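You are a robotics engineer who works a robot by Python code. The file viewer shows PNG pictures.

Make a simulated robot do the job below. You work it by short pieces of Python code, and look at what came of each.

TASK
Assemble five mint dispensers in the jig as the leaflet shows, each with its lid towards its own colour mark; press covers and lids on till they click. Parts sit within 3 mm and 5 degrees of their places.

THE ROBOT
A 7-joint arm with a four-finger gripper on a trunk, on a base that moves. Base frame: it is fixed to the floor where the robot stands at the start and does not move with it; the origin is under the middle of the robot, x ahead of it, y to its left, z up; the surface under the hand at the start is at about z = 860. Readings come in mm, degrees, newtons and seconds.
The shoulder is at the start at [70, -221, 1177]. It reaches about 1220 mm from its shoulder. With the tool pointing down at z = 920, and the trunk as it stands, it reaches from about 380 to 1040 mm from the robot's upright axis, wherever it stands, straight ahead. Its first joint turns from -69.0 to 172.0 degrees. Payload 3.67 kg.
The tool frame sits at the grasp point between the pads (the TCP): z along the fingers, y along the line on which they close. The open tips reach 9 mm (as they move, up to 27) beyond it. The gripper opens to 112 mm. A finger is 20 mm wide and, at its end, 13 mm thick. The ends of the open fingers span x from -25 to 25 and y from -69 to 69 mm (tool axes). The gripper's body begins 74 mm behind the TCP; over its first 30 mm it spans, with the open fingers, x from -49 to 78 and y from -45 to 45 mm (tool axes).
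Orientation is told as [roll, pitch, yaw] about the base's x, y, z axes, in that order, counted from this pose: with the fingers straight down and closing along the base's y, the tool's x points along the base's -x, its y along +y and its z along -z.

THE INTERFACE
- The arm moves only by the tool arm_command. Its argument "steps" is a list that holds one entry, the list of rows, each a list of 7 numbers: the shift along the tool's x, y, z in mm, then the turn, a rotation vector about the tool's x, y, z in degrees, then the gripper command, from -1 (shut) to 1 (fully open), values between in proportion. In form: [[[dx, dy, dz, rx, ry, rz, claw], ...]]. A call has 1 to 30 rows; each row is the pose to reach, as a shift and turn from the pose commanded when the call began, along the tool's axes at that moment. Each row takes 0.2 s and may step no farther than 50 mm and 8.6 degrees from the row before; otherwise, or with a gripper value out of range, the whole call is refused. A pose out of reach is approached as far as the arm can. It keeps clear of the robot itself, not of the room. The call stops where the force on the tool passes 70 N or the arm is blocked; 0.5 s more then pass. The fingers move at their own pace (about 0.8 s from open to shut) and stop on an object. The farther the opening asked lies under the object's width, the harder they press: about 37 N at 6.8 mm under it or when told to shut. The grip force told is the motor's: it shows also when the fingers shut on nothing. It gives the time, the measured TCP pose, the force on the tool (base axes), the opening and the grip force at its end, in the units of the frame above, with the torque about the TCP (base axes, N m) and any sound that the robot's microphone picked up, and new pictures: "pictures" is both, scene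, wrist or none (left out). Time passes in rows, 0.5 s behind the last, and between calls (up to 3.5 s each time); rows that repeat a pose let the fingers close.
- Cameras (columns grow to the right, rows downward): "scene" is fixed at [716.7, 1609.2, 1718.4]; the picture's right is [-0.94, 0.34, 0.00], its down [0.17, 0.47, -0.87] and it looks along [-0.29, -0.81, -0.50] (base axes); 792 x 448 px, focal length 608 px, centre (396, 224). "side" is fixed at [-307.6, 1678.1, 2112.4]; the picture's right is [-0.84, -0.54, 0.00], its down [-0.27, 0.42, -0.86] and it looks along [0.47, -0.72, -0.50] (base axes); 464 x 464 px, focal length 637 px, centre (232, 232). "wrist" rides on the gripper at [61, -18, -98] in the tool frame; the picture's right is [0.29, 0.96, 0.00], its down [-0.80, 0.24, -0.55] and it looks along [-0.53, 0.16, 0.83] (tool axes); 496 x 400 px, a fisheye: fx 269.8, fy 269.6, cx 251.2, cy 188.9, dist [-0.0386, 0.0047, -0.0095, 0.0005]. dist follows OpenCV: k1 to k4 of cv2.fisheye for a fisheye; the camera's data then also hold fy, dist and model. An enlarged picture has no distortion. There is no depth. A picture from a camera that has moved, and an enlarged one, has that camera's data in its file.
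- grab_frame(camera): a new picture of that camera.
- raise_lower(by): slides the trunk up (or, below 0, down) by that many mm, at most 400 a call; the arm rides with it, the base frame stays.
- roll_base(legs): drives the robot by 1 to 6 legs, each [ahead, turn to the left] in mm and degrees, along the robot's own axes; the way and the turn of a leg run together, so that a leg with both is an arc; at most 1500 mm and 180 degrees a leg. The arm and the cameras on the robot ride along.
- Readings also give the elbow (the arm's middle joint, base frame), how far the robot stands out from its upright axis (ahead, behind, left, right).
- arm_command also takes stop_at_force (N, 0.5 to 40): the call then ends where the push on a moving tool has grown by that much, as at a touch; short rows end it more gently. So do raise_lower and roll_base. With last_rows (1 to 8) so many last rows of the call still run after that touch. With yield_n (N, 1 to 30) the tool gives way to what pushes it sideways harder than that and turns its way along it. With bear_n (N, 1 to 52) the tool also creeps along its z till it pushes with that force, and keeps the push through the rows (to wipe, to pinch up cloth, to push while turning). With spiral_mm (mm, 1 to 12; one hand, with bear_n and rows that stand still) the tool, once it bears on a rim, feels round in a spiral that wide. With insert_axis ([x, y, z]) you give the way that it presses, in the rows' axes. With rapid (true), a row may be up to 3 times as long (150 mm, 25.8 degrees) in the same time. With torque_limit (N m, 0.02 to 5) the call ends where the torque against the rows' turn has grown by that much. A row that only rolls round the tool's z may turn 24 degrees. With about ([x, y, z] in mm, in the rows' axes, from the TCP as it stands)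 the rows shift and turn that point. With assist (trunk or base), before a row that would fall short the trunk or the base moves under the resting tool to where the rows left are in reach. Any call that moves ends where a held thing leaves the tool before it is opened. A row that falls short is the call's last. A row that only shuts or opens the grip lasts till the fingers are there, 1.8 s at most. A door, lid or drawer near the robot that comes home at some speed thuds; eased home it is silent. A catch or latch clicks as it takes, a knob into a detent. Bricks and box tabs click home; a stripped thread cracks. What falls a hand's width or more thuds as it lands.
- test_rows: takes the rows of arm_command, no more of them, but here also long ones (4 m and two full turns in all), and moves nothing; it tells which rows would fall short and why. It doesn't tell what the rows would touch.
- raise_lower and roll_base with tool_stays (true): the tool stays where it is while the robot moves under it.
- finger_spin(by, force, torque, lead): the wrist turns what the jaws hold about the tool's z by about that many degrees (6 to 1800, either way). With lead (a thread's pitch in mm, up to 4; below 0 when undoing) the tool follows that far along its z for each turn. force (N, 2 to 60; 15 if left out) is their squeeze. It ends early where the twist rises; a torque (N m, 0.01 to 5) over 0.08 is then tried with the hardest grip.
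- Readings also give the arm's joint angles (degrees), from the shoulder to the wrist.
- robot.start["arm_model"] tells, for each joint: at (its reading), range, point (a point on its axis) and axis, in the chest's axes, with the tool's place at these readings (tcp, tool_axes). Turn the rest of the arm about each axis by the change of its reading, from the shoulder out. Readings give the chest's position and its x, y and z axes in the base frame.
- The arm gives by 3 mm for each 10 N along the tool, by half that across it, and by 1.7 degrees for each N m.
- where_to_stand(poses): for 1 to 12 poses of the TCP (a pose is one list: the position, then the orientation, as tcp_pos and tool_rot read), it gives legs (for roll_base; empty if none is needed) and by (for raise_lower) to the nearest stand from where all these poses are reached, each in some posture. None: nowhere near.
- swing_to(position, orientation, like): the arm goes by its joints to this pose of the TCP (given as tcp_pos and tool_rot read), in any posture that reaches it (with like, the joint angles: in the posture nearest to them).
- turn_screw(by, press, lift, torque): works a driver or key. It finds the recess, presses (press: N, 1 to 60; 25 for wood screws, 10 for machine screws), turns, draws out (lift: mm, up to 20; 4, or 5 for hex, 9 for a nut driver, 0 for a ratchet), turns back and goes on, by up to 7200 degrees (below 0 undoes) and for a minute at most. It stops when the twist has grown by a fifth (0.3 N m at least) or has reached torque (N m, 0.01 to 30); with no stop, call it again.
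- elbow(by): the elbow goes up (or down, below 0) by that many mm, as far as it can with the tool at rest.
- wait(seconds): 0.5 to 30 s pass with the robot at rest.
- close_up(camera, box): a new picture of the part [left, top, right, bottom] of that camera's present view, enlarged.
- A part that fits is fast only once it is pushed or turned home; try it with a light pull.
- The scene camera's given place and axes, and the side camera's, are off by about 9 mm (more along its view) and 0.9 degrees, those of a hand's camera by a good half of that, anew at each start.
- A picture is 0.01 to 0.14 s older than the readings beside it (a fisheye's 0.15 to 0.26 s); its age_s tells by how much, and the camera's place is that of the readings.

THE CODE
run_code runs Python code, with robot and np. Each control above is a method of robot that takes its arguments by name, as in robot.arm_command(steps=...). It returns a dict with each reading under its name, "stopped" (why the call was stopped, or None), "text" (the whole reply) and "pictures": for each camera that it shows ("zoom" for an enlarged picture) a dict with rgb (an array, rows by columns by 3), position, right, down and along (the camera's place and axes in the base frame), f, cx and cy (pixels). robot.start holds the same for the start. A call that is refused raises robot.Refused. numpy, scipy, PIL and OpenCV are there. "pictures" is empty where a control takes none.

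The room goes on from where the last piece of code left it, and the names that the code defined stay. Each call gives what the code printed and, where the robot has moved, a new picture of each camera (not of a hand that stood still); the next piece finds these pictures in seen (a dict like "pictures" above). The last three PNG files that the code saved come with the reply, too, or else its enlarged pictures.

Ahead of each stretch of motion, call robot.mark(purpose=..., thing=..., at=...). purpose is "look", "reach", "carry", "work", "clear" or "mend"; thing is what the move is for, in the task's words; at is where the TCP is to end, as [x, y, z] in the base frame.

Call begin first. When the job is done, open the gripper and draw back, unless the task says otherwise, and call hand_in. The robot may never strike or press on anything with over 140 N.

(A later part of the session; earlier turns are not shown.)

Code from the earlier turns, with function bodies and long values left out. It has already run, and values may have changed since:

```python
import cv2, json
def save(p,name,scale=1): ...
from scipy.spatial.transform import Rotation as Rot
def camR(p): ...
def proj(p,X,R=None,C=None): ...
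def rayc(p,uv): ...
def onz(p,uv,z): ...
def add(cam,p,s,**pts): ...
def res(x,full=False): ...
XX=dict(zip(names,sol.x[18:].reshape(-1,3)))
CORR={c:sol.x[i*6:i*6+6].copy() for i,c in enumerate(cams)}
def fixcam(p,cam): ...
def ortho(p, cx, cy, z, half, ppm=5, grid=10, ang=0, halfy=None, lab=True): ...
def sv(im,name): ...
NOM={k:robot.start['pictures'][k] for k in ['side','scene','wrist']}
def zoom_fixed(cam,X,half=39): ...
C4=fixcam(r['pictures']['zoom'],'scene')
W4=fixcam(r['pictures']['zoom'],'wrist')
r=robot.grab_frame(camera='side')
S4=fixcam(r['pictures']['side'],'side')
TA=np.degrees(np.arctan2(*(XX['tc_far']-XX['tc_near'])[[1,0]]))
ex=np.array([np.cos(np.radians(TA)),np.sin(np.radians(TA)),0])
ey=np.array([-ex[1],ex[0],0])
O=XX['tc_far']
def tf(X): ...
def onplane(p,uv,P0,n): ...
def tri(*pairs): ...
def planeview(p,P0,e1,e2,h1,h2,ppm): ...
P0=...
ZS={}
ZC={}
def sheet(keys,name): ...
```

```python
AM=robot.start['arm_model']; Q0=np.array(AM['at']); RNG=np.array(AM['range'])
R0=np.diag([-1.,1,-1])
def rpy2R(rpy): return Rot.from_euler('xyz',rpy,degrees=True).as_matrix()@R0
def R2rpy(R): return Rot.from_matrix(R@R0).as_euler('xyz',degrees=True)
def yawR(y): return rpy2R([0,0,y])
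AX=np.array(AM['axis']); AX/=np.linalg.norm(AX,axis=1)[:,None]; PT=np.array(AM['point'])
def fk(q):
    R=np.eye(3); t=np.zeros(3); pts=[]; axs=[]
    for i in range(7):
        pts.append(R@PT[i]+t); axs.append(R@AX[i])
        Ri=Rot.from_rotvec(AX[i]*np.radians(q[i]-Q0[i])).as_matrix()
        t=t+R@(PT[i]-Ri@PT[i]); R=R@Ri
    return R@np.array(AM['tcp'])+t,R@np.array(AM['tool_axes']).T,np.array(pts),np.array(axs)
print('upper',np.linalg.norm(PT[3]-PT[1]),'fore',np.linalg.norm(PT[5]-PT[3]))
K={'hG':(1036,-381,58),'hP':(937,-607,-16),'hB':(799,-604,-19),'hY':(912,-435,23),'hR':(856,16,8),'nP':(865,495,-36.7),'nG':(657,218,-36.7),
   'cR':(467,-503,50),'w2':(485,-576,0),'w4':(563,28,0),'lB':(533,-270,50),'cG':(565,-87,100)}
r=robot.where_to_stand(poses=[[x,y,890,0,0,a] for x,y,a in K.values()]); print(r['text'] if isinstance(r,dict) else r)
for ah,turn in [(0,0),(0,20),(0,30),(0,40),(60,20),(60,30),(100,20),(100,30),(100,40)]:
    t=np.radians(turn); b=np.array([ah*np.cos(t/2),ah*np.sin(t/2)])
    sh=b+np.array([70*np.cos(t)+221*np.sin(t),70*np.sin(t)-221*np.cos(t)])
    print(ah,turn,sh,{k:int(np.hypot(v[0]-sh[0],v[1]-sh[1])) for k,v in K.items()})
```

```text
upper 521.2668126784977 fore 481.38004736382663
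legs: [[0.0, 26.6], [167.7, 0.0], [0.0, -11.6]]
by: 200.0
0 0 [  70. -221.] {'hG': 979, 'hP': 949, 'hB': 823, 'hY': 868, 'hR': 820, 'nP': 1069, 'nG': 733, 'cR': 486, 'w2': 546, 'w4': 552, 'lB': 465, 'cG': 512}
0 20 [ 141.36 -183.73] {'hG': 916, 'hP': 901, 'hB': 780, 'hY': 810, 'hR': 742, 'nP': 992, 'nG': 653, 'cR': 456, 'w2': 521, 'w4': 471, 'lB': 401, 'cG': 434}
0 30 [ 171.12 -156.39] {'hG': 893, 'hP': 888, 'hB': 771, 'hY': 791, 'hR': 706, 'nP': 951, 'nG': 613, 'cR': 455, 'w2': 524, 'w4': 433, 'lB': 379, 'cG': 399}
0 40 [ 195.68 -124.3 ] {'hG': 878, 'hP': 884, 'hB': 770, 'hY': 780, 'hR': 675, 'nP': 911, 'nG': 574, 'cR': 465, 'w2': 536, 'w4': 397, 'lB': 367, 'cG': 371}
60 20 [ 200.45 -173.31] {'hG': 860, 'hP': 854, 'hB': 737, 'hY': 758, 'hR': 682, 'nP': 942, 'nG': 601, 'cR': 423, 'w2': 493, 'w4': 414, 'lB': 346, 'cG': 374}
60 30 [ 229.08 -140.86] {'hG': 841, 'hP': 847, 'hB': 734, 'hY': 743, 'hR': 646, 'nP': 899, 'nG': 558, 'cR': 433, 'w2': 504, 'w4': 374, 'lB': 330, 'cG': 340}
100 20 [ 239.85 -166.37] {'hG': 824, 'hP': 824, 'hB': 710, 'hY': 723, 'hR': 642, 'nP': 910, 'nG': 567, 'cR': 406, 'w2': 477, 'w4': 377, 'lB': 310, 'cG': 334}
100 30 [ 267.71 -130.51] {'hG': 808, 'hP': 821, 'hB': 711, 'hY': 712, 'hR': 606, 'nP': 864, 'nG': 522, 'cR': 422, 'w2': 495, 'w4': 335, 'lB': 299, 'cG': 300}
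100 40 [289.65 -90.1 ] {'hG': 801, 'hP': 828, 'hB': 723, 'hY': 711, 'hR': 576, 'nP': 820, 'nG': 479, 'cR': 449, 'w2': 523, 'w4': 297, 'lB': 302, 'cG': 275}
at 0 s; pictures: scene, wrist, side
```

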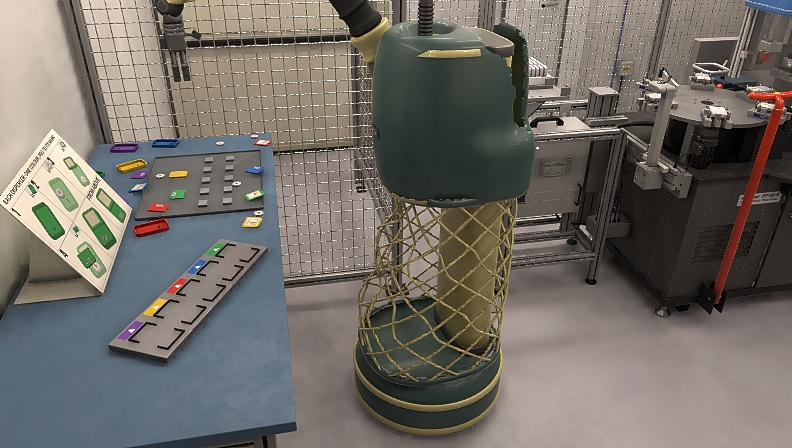

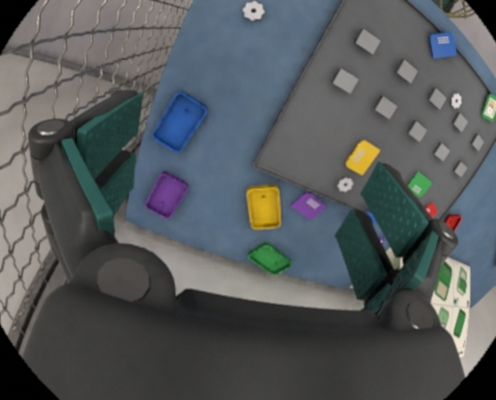

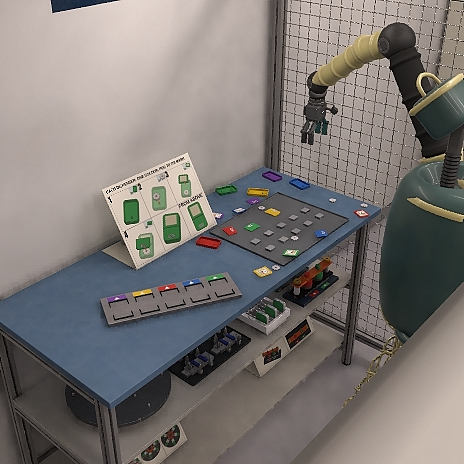

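```python
def ik(P,R,q,it=60,mid=None,gain=0.15):
    q=np.array(q,float); mid=RNG.mean(1); span=(RNG[:,1]-RNG[:,0])/2
    for k in range(it):
        p,Rt,pts,axs=fk(q)
        e=np.r_[(P-p)/300,Rot.from_matrix(R@Rt.T).as_rotvec()]
        J=np.vstack([np.cross(axs,p-pts).T/300,axs.T]); Ji=J.T@np.linalg.inv(J@J.T+1e-4*np.eye(6))
        u=(q-mid)/span; g=-(u**7)*gain*(k<it-8); g[6]=0
        dq=Ji@e+(np.eye(7)-Ji@J)@g; n=np.abs(dq).max()
        if n>0.2: dq*=0.2/n
        q=q+np.degrees(dq); q[:6]=np.clip(q[:6],RNG[:6,0],RNG[:6,1])
    p,Rt,pts,axs=fk(q); return q,np.linalg.norm(P-p),pts[3]
def tochest(P,R,b,hd,zc):
    Rb=Rot.from_euler('z',hd,degrees=True).as_matrix(); return Rb.T@(np.array(P,float)-[b[0],b[1],zc]),Rb.T@R
for b,hd,zc in [((0,0),40,1177),((0,0),40,1300),((97,26),30,1177),((97,26),30,1300),((97,26),30,1377),((150,75),15,1377)]:
    print(b,hd,zc)
    for k,(x,y,a) in K.items():
        Pc,Rc=tochest([x,y,890],yawR(a),b,hd,zc); q,e,el=ik(Pc,Rc,Q0)
        print('  ',k,np.round(q).astype(int),round(e,1),int(np.minimum(q-RNG[:,0],RNG[:,1]-q)[:6].min()),np.round(el).astype(int))
```

```text
(0, 0) 40 1177
   hG [134  49 -34  65  -1 -52 -74] 0.0 36 [ 327 -626  204]
   hP [133  53 -60  64  27 -55 -32] 0.0 37 [ 293 -656  182]
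   hB [137  45 -72  87  42 -47 -48] 0.0 32 [ 309 -616  242]
   hY [139  41 -53  86  19 -42 -60] 0.0 30 [ 330 -585  269]
   hR [133  12 -27 103  23 -32 -14] 0.0 34 [ 460 -343  323]
   nP [113  -7  -8  57  12 -57  74] 0.0 16 [ 560 -162  168]
   nG [138  -6  -8 118  26 -23  50] 0.0 17 [ 441 -173  363]
   cR [ 158   37  -91  133   66  -25 -165] 0.0 11 [ 217 -565  363]
   w2 [ 140   42  -91  123   73  -43 -119] 0.0 20 [ 303 -597  276]
   w4 [146   7 -16 141  33  -6 -10] 0.0 2 [ 384 -294  409]
   lB [164  30 -59 144  -9  -2 -65] 10.8 0 [ 211 -506  413]
   cG [152  19 -29 144 -20  -2 -74] 5.0 0 [ 330 -405  413]
(0, 0) 40 1300
   hG [121  55 -21  61  -6 -46 -72] 0.0 49 [ 331 -656  117]
   hP [125  62 -46  60  18 -48 -27] 0.0 45 [ 267 -692  106]
   hB [136  56 -62  84  34 -37 -43] 0.0 34 [ 269 -668  179]
   hY [133  51 -42  82  10 -34 -53] 0.0 37 [ 313 -641  190]
   hR [123  17 -21 100  23 -24 -15] 0.0 39 [ 504 -385  238]
   nP [103  -8 -10  52  15 -52  73] 0.0 15 [ 581 -158   79]
   nG [125  -5  -8 114  39 -14  38] 0.0 18 [ 514 -182  269]
   cR [170  50 -96 129 -19  -1 -85] 104.6 0 [ 119 -643  302]
   w2 [ 143   54  -83  119   83  -31 -127] 0.0 24 [ 239 -662  220]
   w4 [130  19  -9 136  31  10 -11] 0.0 7 [ 468 -393  290]
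   lB [145  42 -49 140 -21  13 -51] 0.0 4 [ 302 -590  286]
   cG [131  22 -24 139 -21  13 -71] 0.0 4 [ 451 -431  287]
(97, 26) 30 1177
   hG [136  39 -31  81  -3 -43 -74] 0.0 34 [ 364 -565  259]
   hP [135  43 -55  78  25 -47 -35] 0.0 35 [ 339 -600  236]
   hB [140  39 -66  98  37 -39 -51] 0.0 29 [ 327 -571  288]
   hY [142  34 -46  97  15 -34 -60] 0.0 28 [ 348 -534  310]
   hR [137   4 -17 114  20 -25 -11] 0.0 27 [ 449 -269  354]
   nP [118  -8  17  69 -14 -51  91] 0.0 14 [ 538 -134  212]
   nG [143 -11   7 125  15 -17  64] 0.0 11 [ 407 -116  383]
   cR [ 170   35  -91  138   42  -10 -152] 21.2 0 [ 139 -548  400]
   w2 [ 145   38  -89  129   72  -36 -128] 0.0 15 [ 291 -572  316]
   w4 [147   2  -1 144  37   2  -9] 60.3 0 [ 381 -241  418]
   lB [160  25 -53 144 -23   5 -54] 115.1 0 [ 245 -467  425]
   cG [150   9 -19 144 -21   5 -70] 114.0 0 [ 356 -318  425]
(97, 26) 30 1300
   hG [125  46 -21  77  -8 -37 -71] 0.0 45 [ 381 -602  173]
   hP [127  52 -43  74  18 -40 -31] 0.0 42 [ 325 -647  159]
   hB [138  50 -56  94  28 -28 -44] 0.0 31 [ 291 -640  219]
   hY [134  44 -37  94   6 -26 -53] 0.0 36 [ 351 -597  227]
   hR [125   8 -13 110  23 -16 -14] 0.0 31 [ 512 -303  264]
   nP [108 -10  14  64 -14 -45  91] 0.0 12 [ 565 -120  127]
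   nG [128 -13   5 121  37  -7  43] 0.0 9 [489 -98 284]
   cR [138  48 -74 134 -74  30 -26] 0.0 10 [ 291 -632  231]
   w2 [ 170   52  -94  125   44   -5 -107] 71.0 0 [ 118 -652  290]
   w4 [126  13   4 144  34  21 -11] 0.0 0 [ 499 -339  271]
   lB [136  37 -41 144 -19  23 -55] 40.2 0 [ 367 -556  267]
   cG [126  11 -15 144 -17  23 -72] 39.3 0 [ 504 -328  268]
(97, 26) 30 1377
   hG [115  48 -14  72  -8 -34 -71] 0.0 55 [ 393 -614  111]
   hP [118  57 -33  70  15 -37 -29] 0.0 51 [ 320 -668   99]
   hB [134  57 -48  90  21 -24 -39] 0.0 36 [ 272 -674  161]
   hY [125  49 -29  90   3 -23 -51] 0.0 44 [ 358 -624  164]
   hR [117  10 -10 106  24 -11 -15] 0.0 33 [ 541 -322  198]
   nP [101 -11  12  60 -14 -43  90] 0.0 11 [ 575 -110   64]
   nG [119 -12   5 117  53  -2  27] 0.0 11 [ 533 -111  213]
   cR [136  57 -66 129 -61  27 -38] 0.0 15 [ 257 -677  170]
   w2 [170  60 -97 121 -28   1 -36] 124.2 0 [ 106 -688  229]
   w4 [115  17   7 138  31  27 -10] 0.0 5 [ 538 -369  176]
   lB [123  44 -32 142 -14  29 -59] 0.0 2 [ 391 -594  172]
   cG [114  12 -12 141 -14  29 -73] 0.0 2 [ 549 -334  172]
(150, 75) 15 1377
   hG [110  35  -7  73  -8 -34 -71] 0.0 58 [ 479 -524  113]
   hP [111  44 -24  69  15 -37 -29] 0.0 59 [ 421 -594   99]
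   hB [124  48 -33  90  14 -23 -35] 0.0 45 [ 362 -621  162]
   hY [119  37 -19  90   2 -22 -51] 0.0 51 [ 445 -544  165]
   hR [117  -1  -3 107  20 -10 -13] 0.0 21 [ 551 -211  201]
   nP [ 97 -14  36  62 -49 -48 108] 0.0 9 [569 -76  36]
   nG [121 -23  13 118  59   0  19] 0.0 0 [496 -10 215]
   cR [142  55 -58 128 -44  15 -64] 0.0 15 [ 253 -664  206]
   w2 [162  60 -70 120 -13   1 -52] 0.0 7 [ 153 -689  215]
   w4 [112   8  14 139  34  30 -16] 0.0 4 [ 561 -282  164]
   lB [118  33 -23 142 -14  29 -62] 0.0 2 [ 463 -517  172]
   cG [113   3  -6 142  -8  29 -83] 0.0 1 [ 561 -251  171]
at 0 s; pictures: none, as the robot has not moved
```

```python
ST=dict(robot.start); CMD=[np.array(ST['tcp_pos']),yawR(0.0)]
def claw(w): return float(np.clip(2*w/112-1,-1,1))
def mkrows(poses,base=None):
    P,R=base or CMD
    return [[*map(float,R.T@(np.array(p)-P)),*map(float,Rot.from_matrix(R.T@r).as_rotvec(degrees=True)),claw(w)] for p,r,w in poses]
def virt(P,R,hd,dz=0):
    Rb=Rot.from_euler('z',hd,degrees=True).as_matrix(); return Rb.T@np.array(P,float)-[0,0,dz],Rb.T@R
for hd,dz in ((35,0),(35,70)):
  for nm,seq in {'nP':[(800,100,1000,35),(865,495,990,-36.7),(865,495,900,-36.7)],'nP2':[(800,100,1000,75),(865,495,990,143.3),(865,495,900,143.3)],
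               'nG':[(657,218,990,-36.7),(657,218,900,-36.7),(563,28,990,0),(563,28,885,0),(599,-180,990,0),(599,-180,885,0)],
               'near':[(600,-87,990,100),(600,-87,890,100),(570,-270,990,50),(570,-270,890,50),(467,-503,990,50),(467,-503,885,50),(485,-576,885,0)],
               'far':[(1036,-381,1000,58),(1036,-381,885,58),(937,-607,1000,-16),(937,-607,885,-16)]}.items():
    r=robot.test_rows(steps=[mkrows([(*virt(s[:3],yawR(s[3]),hd,dz),70) for s in seq])])
    print(hd,dz,nm,r['text'])
```

```text
35 0 nP every row is in reach
35 0 nP2 every row is in reach
35 0 nG every row is in reach
35 0 near every row is in reach
35 0 far every row is in reach
35 70 nP every row is in reach
35 70 nP2 every row is in reach
35 70 nG every row is in reach
35 70 near every row is in reach
35 70 far every row is in reach
at 0 s; pictures: scene, wrist, side
```

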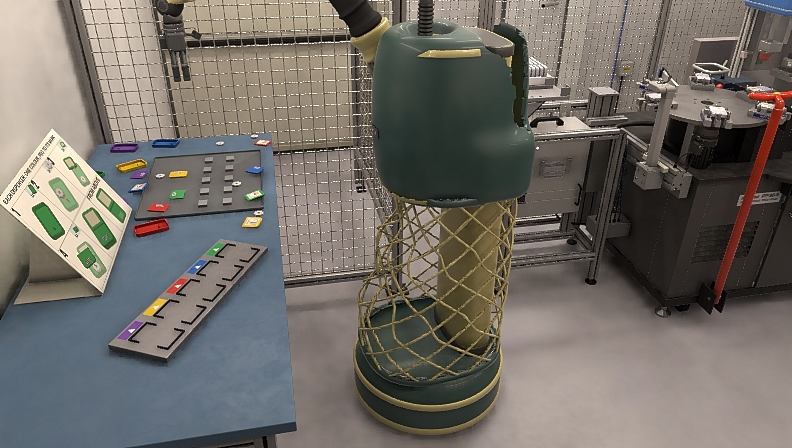

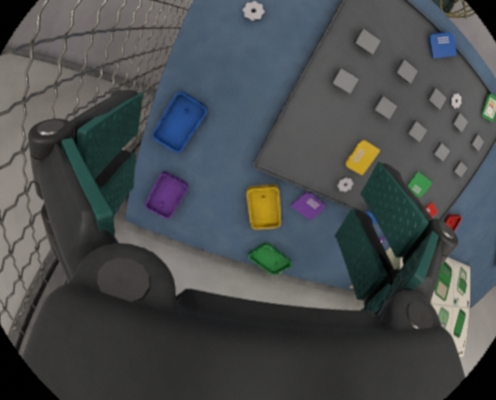

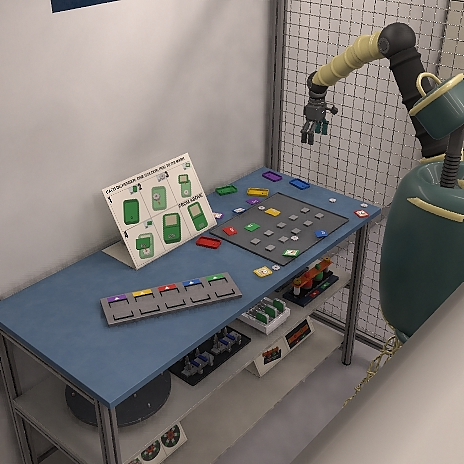

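```python
WC=np.zeros(6)   # wrist camera correction in its own axes
c=CORR['wrist']; Rw=camR(NOM['wrist']); WC=np.r_[Rw.T@c[:3],Rw.T@c[3:]]
def wfix(p,wc=None):
    wc=WC if wc is None else wc
    q=dict(p); R=camR(p); q['position']=np.asarray(p['position'])+R@wc[:3]
    q['right'],q['down'],q['along']=(R@Rot.from_rotvec(wc[3:],degrees=True).as_matrix()).T; return q
def tool(): return np.array(ST['tcp_pos'],float),rpy2R(ST['tool_rot'])
def wframe():
    p=robot.grab_frame(camera='wrist')['pictures']['wrist']; p['tool']=tool(); p['w']=ST['grip_width']; return p
def wzoom(F,X,half,minpx=84):
    X=np.array(X,float); th=np.linspace(0,2*np.pi,16)
    uv=proj(wfix(F),X+half*np.c_[np.cos(th),np.sin(th),0*th])
    lo,hi=uv.min(0),uv.max(0); c=(lo+hi)/2; h=np.maximum((hi-lo)/2,minpx/2*0.6)
    b=[int(max(0,c[0]-h[0])),int(max(0,c[1]-h[1])),int(min(496,c[0]+h[0]+1)),int(min(400,c[1]+h[1]+1))]
    p=robot.close_up(camera='wrist',box=b)['pictures']['zoom']; p['tool']=F['tool']; p['w']=F['w']; return p
def wbox(F,b):
    p=robot.close_up(camera='wrist',box=b)['pictures']['zoom']; p['tool']=F['tool']; p['w']=F['w']; return p
DB={}
F=wframe(); DB['s']={'F':F}
for k,X,h in [('hG',(1036,-381,870),60),('hP',(937,-607,870),60),('hB',(799,-604,870),60),('hY',(912,-435,870),60),('w1',XX['w1'],25),('w3',XX['w3'],30),('wt',XX['w_tray'],30),('ped1',(636,-350,873),85),('ped2',(660,-150,873),110),('lP',P0['lP'],45),('lY',P0['lY'],45),('lB',P0['lB'],45)]:
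    DB['s'][k]=wzoom(F,X,h)
DB['s']['fL']=wbox(F,[60,80,170,220]); DB['s']['fR']=wbox(F,[325,150,445,310])
GS={112:(zoom_fixed('side',[709,-524,1170],30),zoom_fixed('scene',[709,-524,1170],30),tool())}
sv(np.hstack([DB['s']['fL']['rgb'],DB['s']['fR']['rgb'],DB['s']['ped1']['rgb']]),'a.png')
robot.mark(purpose='reach',thing='red housing',at=[881,-22,1138])
ST=robot.roll_base(legs=[[0,35]]); print(ST['text'])
```

```text
clock: 2.2
tcp_pos: [881.5, -14.0, 1137.7]
tool_rot: [0.1, 0.0, 35.6]
force: [-0.1, -0.8, 0.5]
ft_torque: [0.03, 0.0, 0.02]
grip_width: 111.9
grasp_force: 0.2
joint angles: [150.3, 8.3, -26.4, 95.1, 7.5, -55.0, -31.2]
elbow: [466.1, -49.4, 1607.1]
trunk travel left (down, up): [-625.0, 215.0]
robot x, y, heading: [2.8, -2.4, 35.4]
stands out: [776.0, 280.0, 300.0, 603.0]
chest position: [2.2, -1.3, 1176.5]
chest axes: [[0.8126, 0.5828, 0.0001], [-0.5828, 0.8126, 0.0011], [0.0005, -0.0009, 1.0]]
at 2 s; pictures: scene, wrist, side, a.png
```

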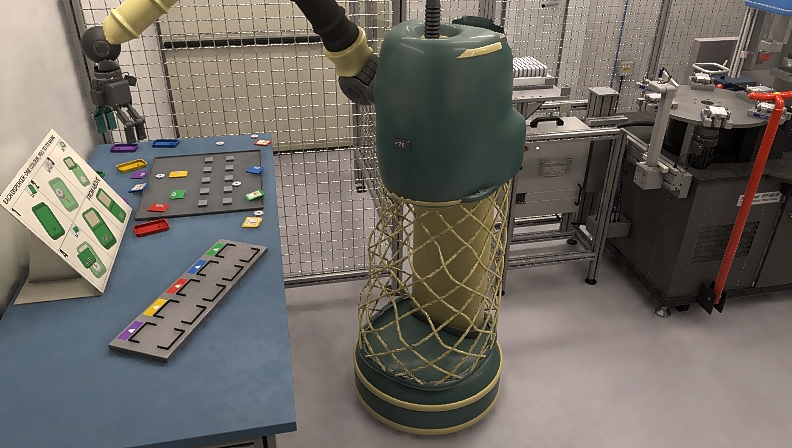

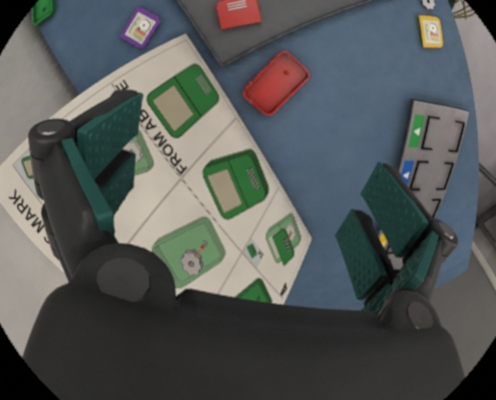

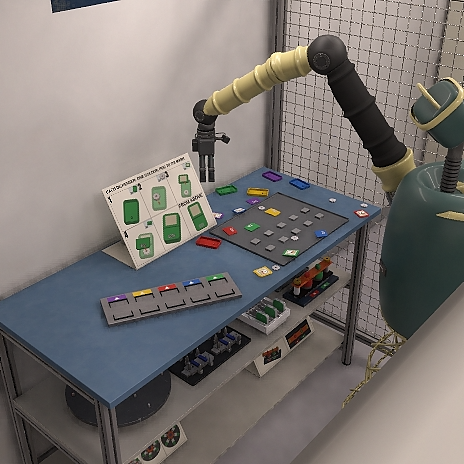

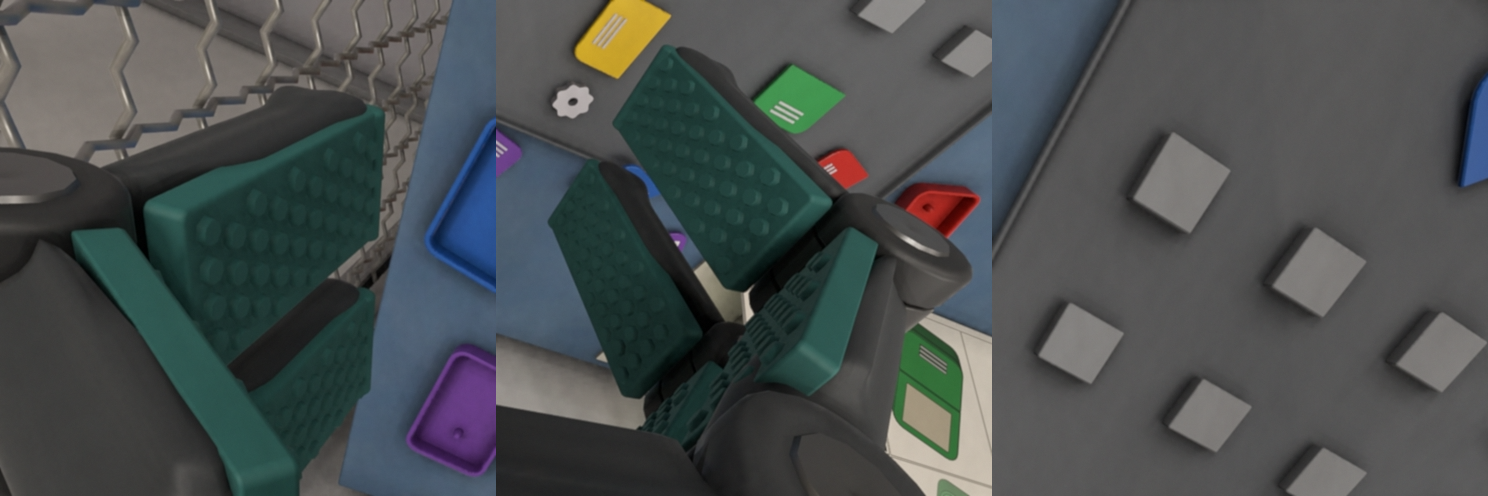

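```python
CMD=[np.array(ST['tcp_pos']),rpy2R([0,0,35.65])]
F=wframe(); DB['t']={'F':F}
for k,X,h in [('hR',(856,16,870),60),('cP',P0['cP'],45),('lR',P0['lR'],40),('cY',P0['cY'],45),('w4',XX['w4'],25),('nG',(657,218,872),85),('hG',(1036,-381,870),50)]:
    DB['t'][k]=wzoom(F,X,h)
a=wbox(F,[140,55,230,145]); b=wbox(F,[195,140,280,225]); c=wbox(F,[235,200,315,280])
sv(np.hstack([a['rgb'],b['rgb'],c['rgb']]),'a.png')
sv(np.hstack([DB['t'][k]['rgb'] for k in('hR','cP','nG')]),'b.png')
sv(np.hstack([ortho(wfix(DB['t']['hR']),856,16,872,60,6,10),ortho(wfix(DB['t']['nG']),657,218,876,60,6,10,ang=-36.7)]),'c.png')
```

```text
at 2 s; pictures: a.png, b.png, c.png
```

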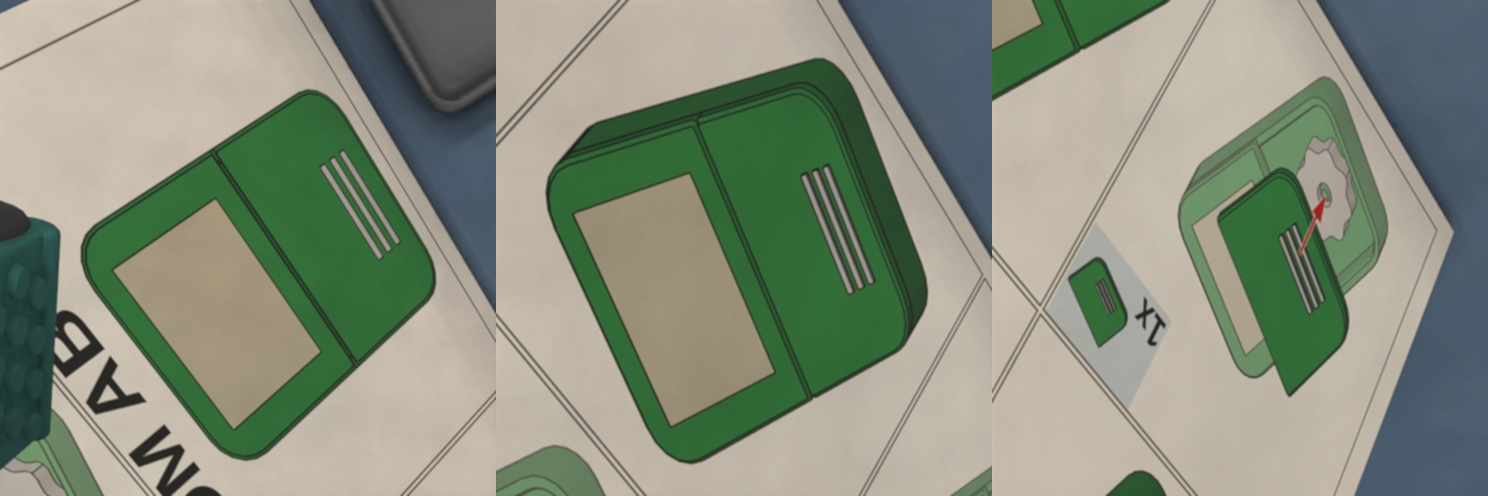

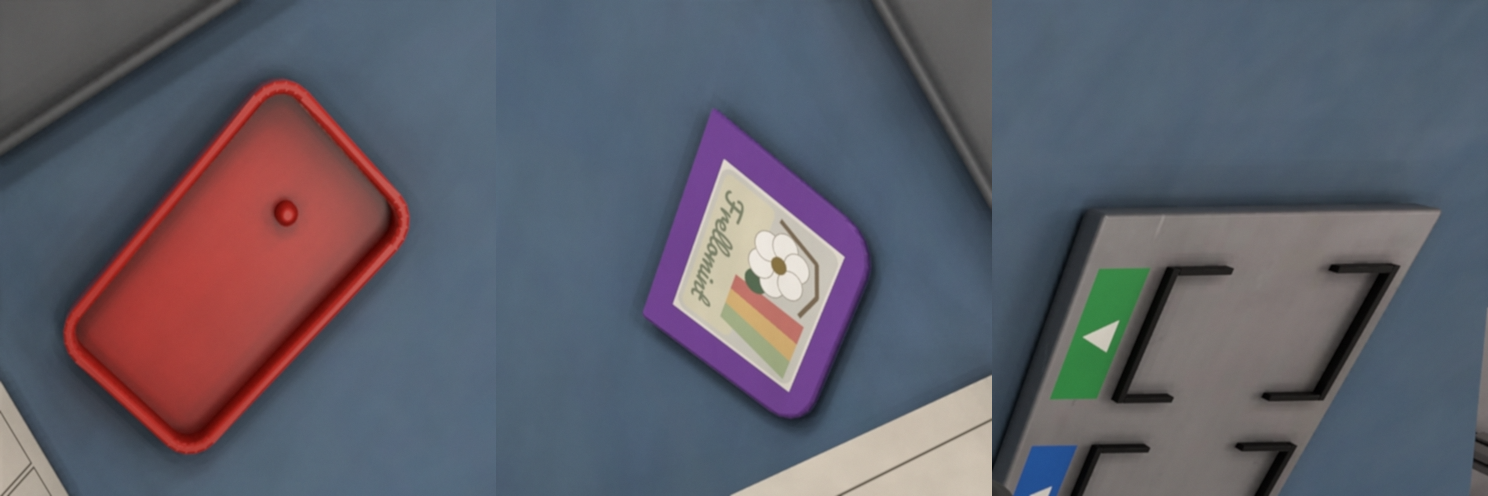

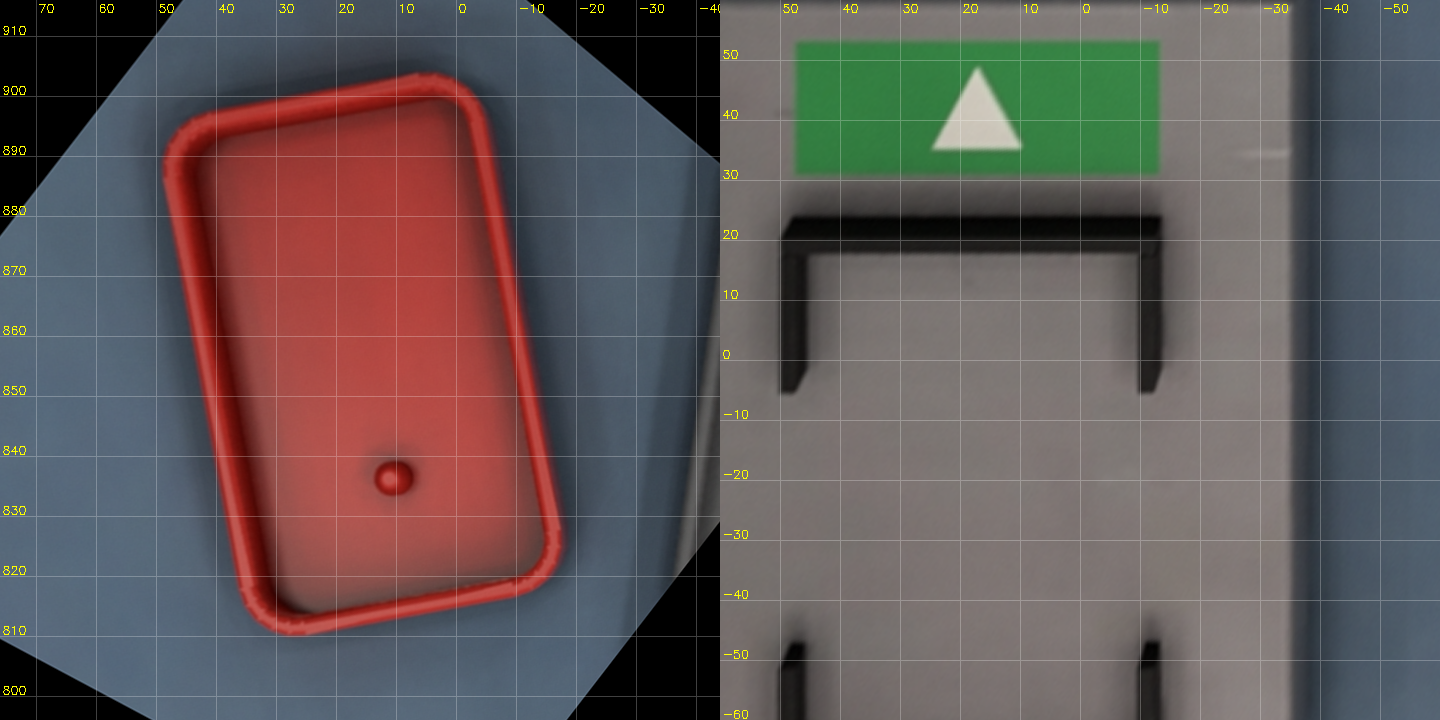

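```python
from scipy.interpolate import BSpline
def oriR(yaw,tilt=(0,0)): return Rot.from_rotvec([tilt[0],tilt[1],0],degrees=True).as_matrix()@yawR(yaw)
def R2ori(R,near=0):
    n=-R[:,2]; ax=np.cross([0,0,1],n); s=np.linalg.norm(ax)
    tv=ax/s*np.degrees(np.arctan2(s,n[2])) if s>1e-9 else np.zeros(3)
    y=R2rpy(Rot.from_rotvec(-tv,degrees=True).as_matrix()@R)[2]
    return near+(y-near+180)%360-180,tv[:2]
C={'yaw':35.65,'w':112.}
LOG=[]
def send(poses,show=True,**kw):
    global ST,CMD
    ST=robot.arm_command(steps=[mkrows(poses)],**kw); LOG.append(ST['text'])
    if ST['stopped'] or kw.get('bear_n') or kw.get('yield_n'): CMD=list(tool())
    else: CMD=[np.array(poses[-1][0],float),poses[-1][1]]
    C['w']=poses[-1][2]; C['yaw']=R2ori(CMD[1],poses[-1][3] if len(poses[-1])>3 else C['yaw'])[0]
    if show:
        extra=[l for l in ST['text'].split('\n') if not l.startswith(('clock','tcp_pos','tool_rot','force:','ft_torque','grip_width','grasp_force','joint angles','elbow','trunk travel','robot x','stands out','chest'))]
        print('t',ST['clock'],'n',len(poses),'tcp',ST['tcp_pos'],ST['tool_rot'],'cmd-meas',CMD[0]-ST['tcp_pos'],'F',ST['force'],'T',ST['ft_torque'],'w',ST['grip_width'],ST['grasp_force'],'q',np.round(ST['joint angles']).astype(int),'|',' '.join(extra))
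    return ST
def mkrows(poses,base=None):
    P,R=base or CMD
    return [[*map(float,R.T@(np.array(p[0])-P)),*map(float,Rot.from_matrix(R.T@p[1]).as_rotvec(degrees=True)),claw(p[2])] for p in poses]
def sstep(u,a,b): v=np.clip((u-a)/max(b-a,1e-6),0,1); return v
def plan(P,yaw,tilt=(0,0),w=None,via=(),rot=(0,1),grip=(0,0.7),vmax=47,acc=16,amax=8.2,start=None):
    if start is None: p0=CMD[0]; y0,t0=R2ori(CMD[1],C['yaw']); w0=C['w']
    else: p0=np.array(start[0]); y0,t0=R2ori(start[1],start[3]); w0=start[2]
    w=w0 if w is None else w
    cp=np.array([p0,*via,P],float); k=min(2,len(cp)-1)
    kn=np.r_[[0]*k,np.linspace(0,1,len(cp)-k+1),[1]*k]; pts=BSpline(kn,cp,k)(np.linspace(0,1,601))
    s=np.r_[0,np.cumsum(np.linalg.norm(np.diff(pts,axis=0),axis=1))]; L=s[-1]
    u=np.linspace(0,1,601)
    if L>1e-6: pts=np.stack([np.interp(u*L,s,pts[:,i]) for i in range(3)],1)
    f=sstep(u,*rot); ys=y0+(yaw-y0)*f; ts=t0+(np.array(tilt)-t0)*f[:,None]
    da=np.sqrt(np.diff(ys)**2+(np.diff(ts,axis=0)**2).sum(1))
    ds=np.maximum(L/600,da*vmax/amax); S=np.r_[0,np.cumsum(ds)]; T=S[-1]
    for n in range(1,80):
        v=np.minimum(vmax,np.minimum(acc*(np.arange(n)+0.8),acc*(np.arange(n)[::-1]+0.6)))
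        if v.sum()>=T: break
    uu=np.interp(np.cumsum(v)/v.sum()*T,S,u) if T>1e-6 else np.array([1.])
    out=[]
    for x in uu:
        g=sstep(x,*rot); yy=y0+(yaw-y0)*g
        out.append((np.array([np.interp(x,u,pts[:,i]) for i in range(3)]),oriR(yy,t0+(np.array(tilt)-t0)*g),w0+(w-w0)*sstep(x,*grip),yy))
    return out
def run(poses,**kw):
    if len(poses)>30: print('too long',len(poses)); raise RuntimeError
    return send(poses,**kw)
robot.mark(purpose='reach',thing='red housing',at=[857.5,16,890])
run(plan([857.5,16,945],11.5,w=72,via=[[857.5,16,1020]]))
F=wframe(); DB['hR1']={'F':F,'hR':wzoom(F,(857.5,16,870),56)}
GS[72]=(zoom_fixed('side',[857,16,965],30),zoom_fixed('scene',[857,16,965],30),tool())
sv(np.hstack([DB['hR1']['hR']['rgb'],np.pad(GS[72][0]['rgb'],((16,16),(0,0),(0,0))),np.pad(GS[72][1]['rgb'][:,170:620],((24,24),(0,0),(0,0)))]),'a.png')
sv(ortho(wfix(DB['hR1']['hR']),857.5,16,872,55,8,10,ang=11.5,halfy=45),'b.png')
```

```text
t 4.5 n 7 tcp [854.2, 16.7, 943.3] [0.2, 0.2, 11.6] cmd-meas [ 3.3 -0.7  1.7] F [-0.4, 0.1, 0.3] T [0.0, 0.01, -0.02] w 71.8 0.1 q [136   7 -24 102  20 -38 -14] | joints allow a turn about the tool's z of: [220.0, -220.0]
at 5 s; pictures: scene, wrist, side, a.png, b.png
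```

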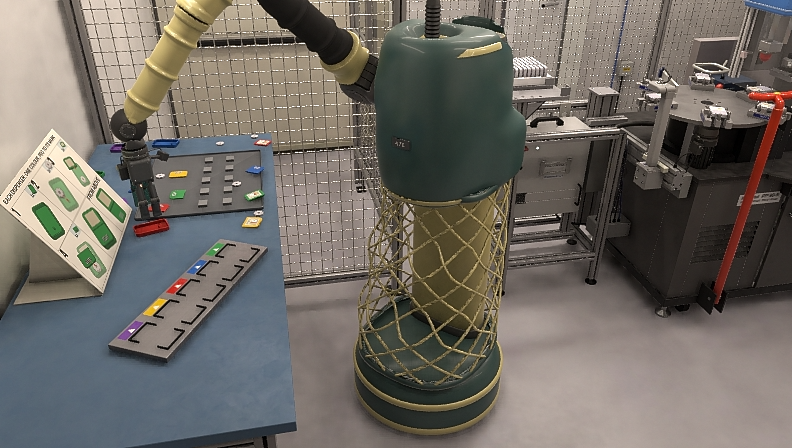

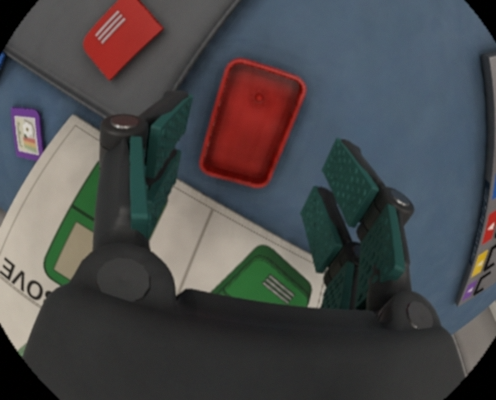

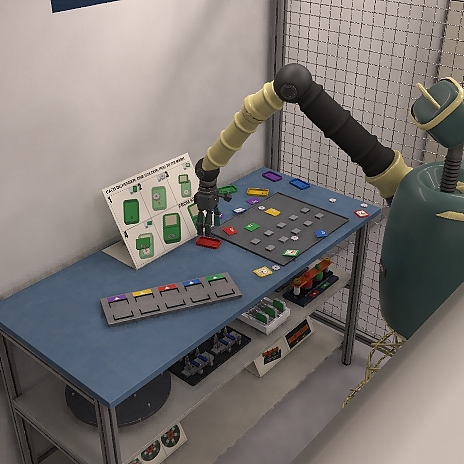

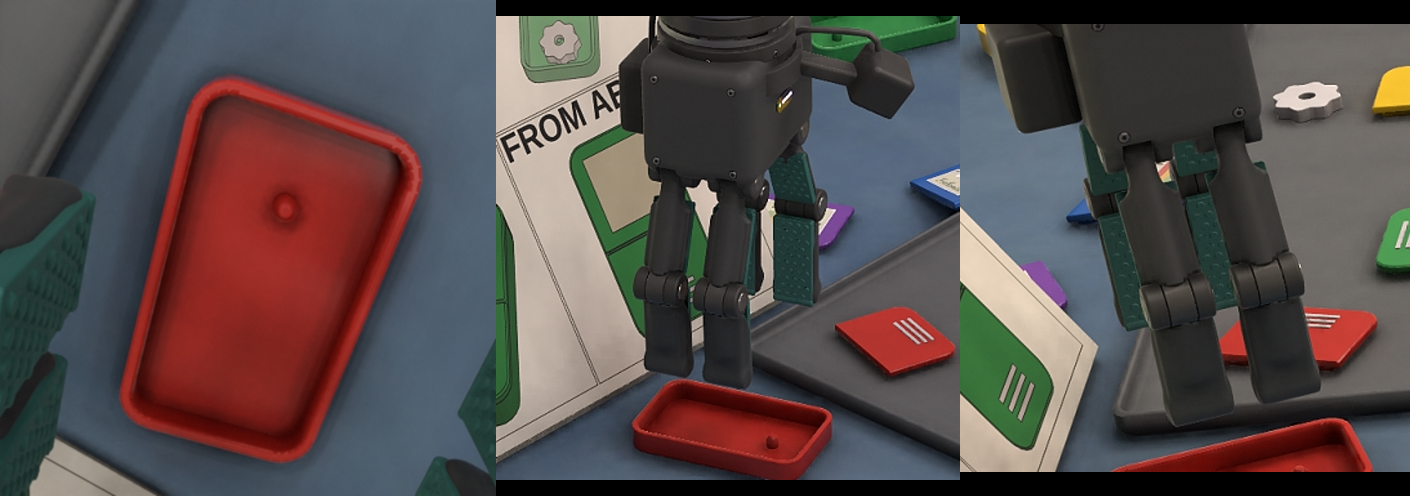

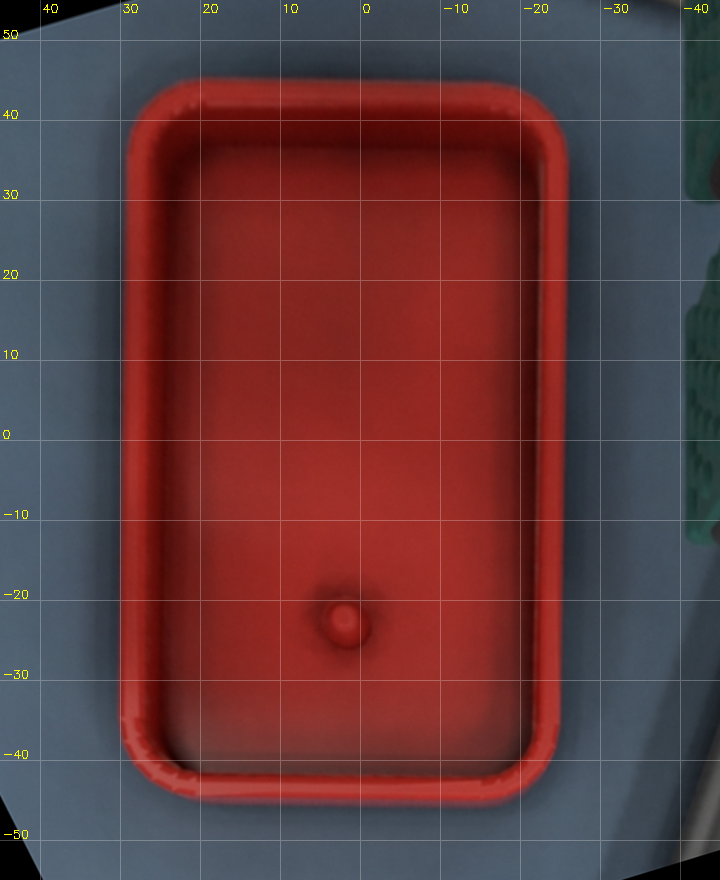

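```python
DB['hR1']['fL']=wbox(F,[115,80,205,240]); DB['hR1']['fR']=wbox(F,[290,130,400,290])
DB['hR1']['fL2']=wbox(F,[140,80,215,190]); DB['hR1']['fR2']=wbox(F,[295,130,385,235])
def draw(p,polys,s=2,col=(255,255,0)):
    im=cv2.resize(p['rgb'],None,fx=s,fy=s,interpolation=cv2.INTER_CUBIC)
    for P in polys:
        uv=proj(p,np.array(P))*s-.5
        cv2.polylines(im,[np.round(uv*16).astype(np.int32)],False,col,1,cv2.LINE_AA,4)
    return im
def padpolys(p,w,zt,L=38):
    T,R=p['tool']; out=[]
    for sy in(-1,1):
        for x0,x1 in((5,25),(-25,-5)):
            out.append(T+np.array([[x0,sy*w/2,zt-L],[x0,sy*w/2,zt],[x1,sy*w/2,zt],[x1,sy*w/2,zt-L],[x0,sy*w/2,zt-L]])@R.T)
    return out
ims=[draw(DB['s'][k],padpolys(DB['s'][k],112,9),1.6) for k in('fL','fR')]
sv(np.hstack(ims),'a.png')
ims=[draw(DB['hR1'][k],padpolys(DB['hR1'][k],71.8,23),1.6) for k in('fL2','fR2')]
sv(np.hstack(ims),'b.png')
```

```text
at 5 s; pictures: a.png, b.png
```

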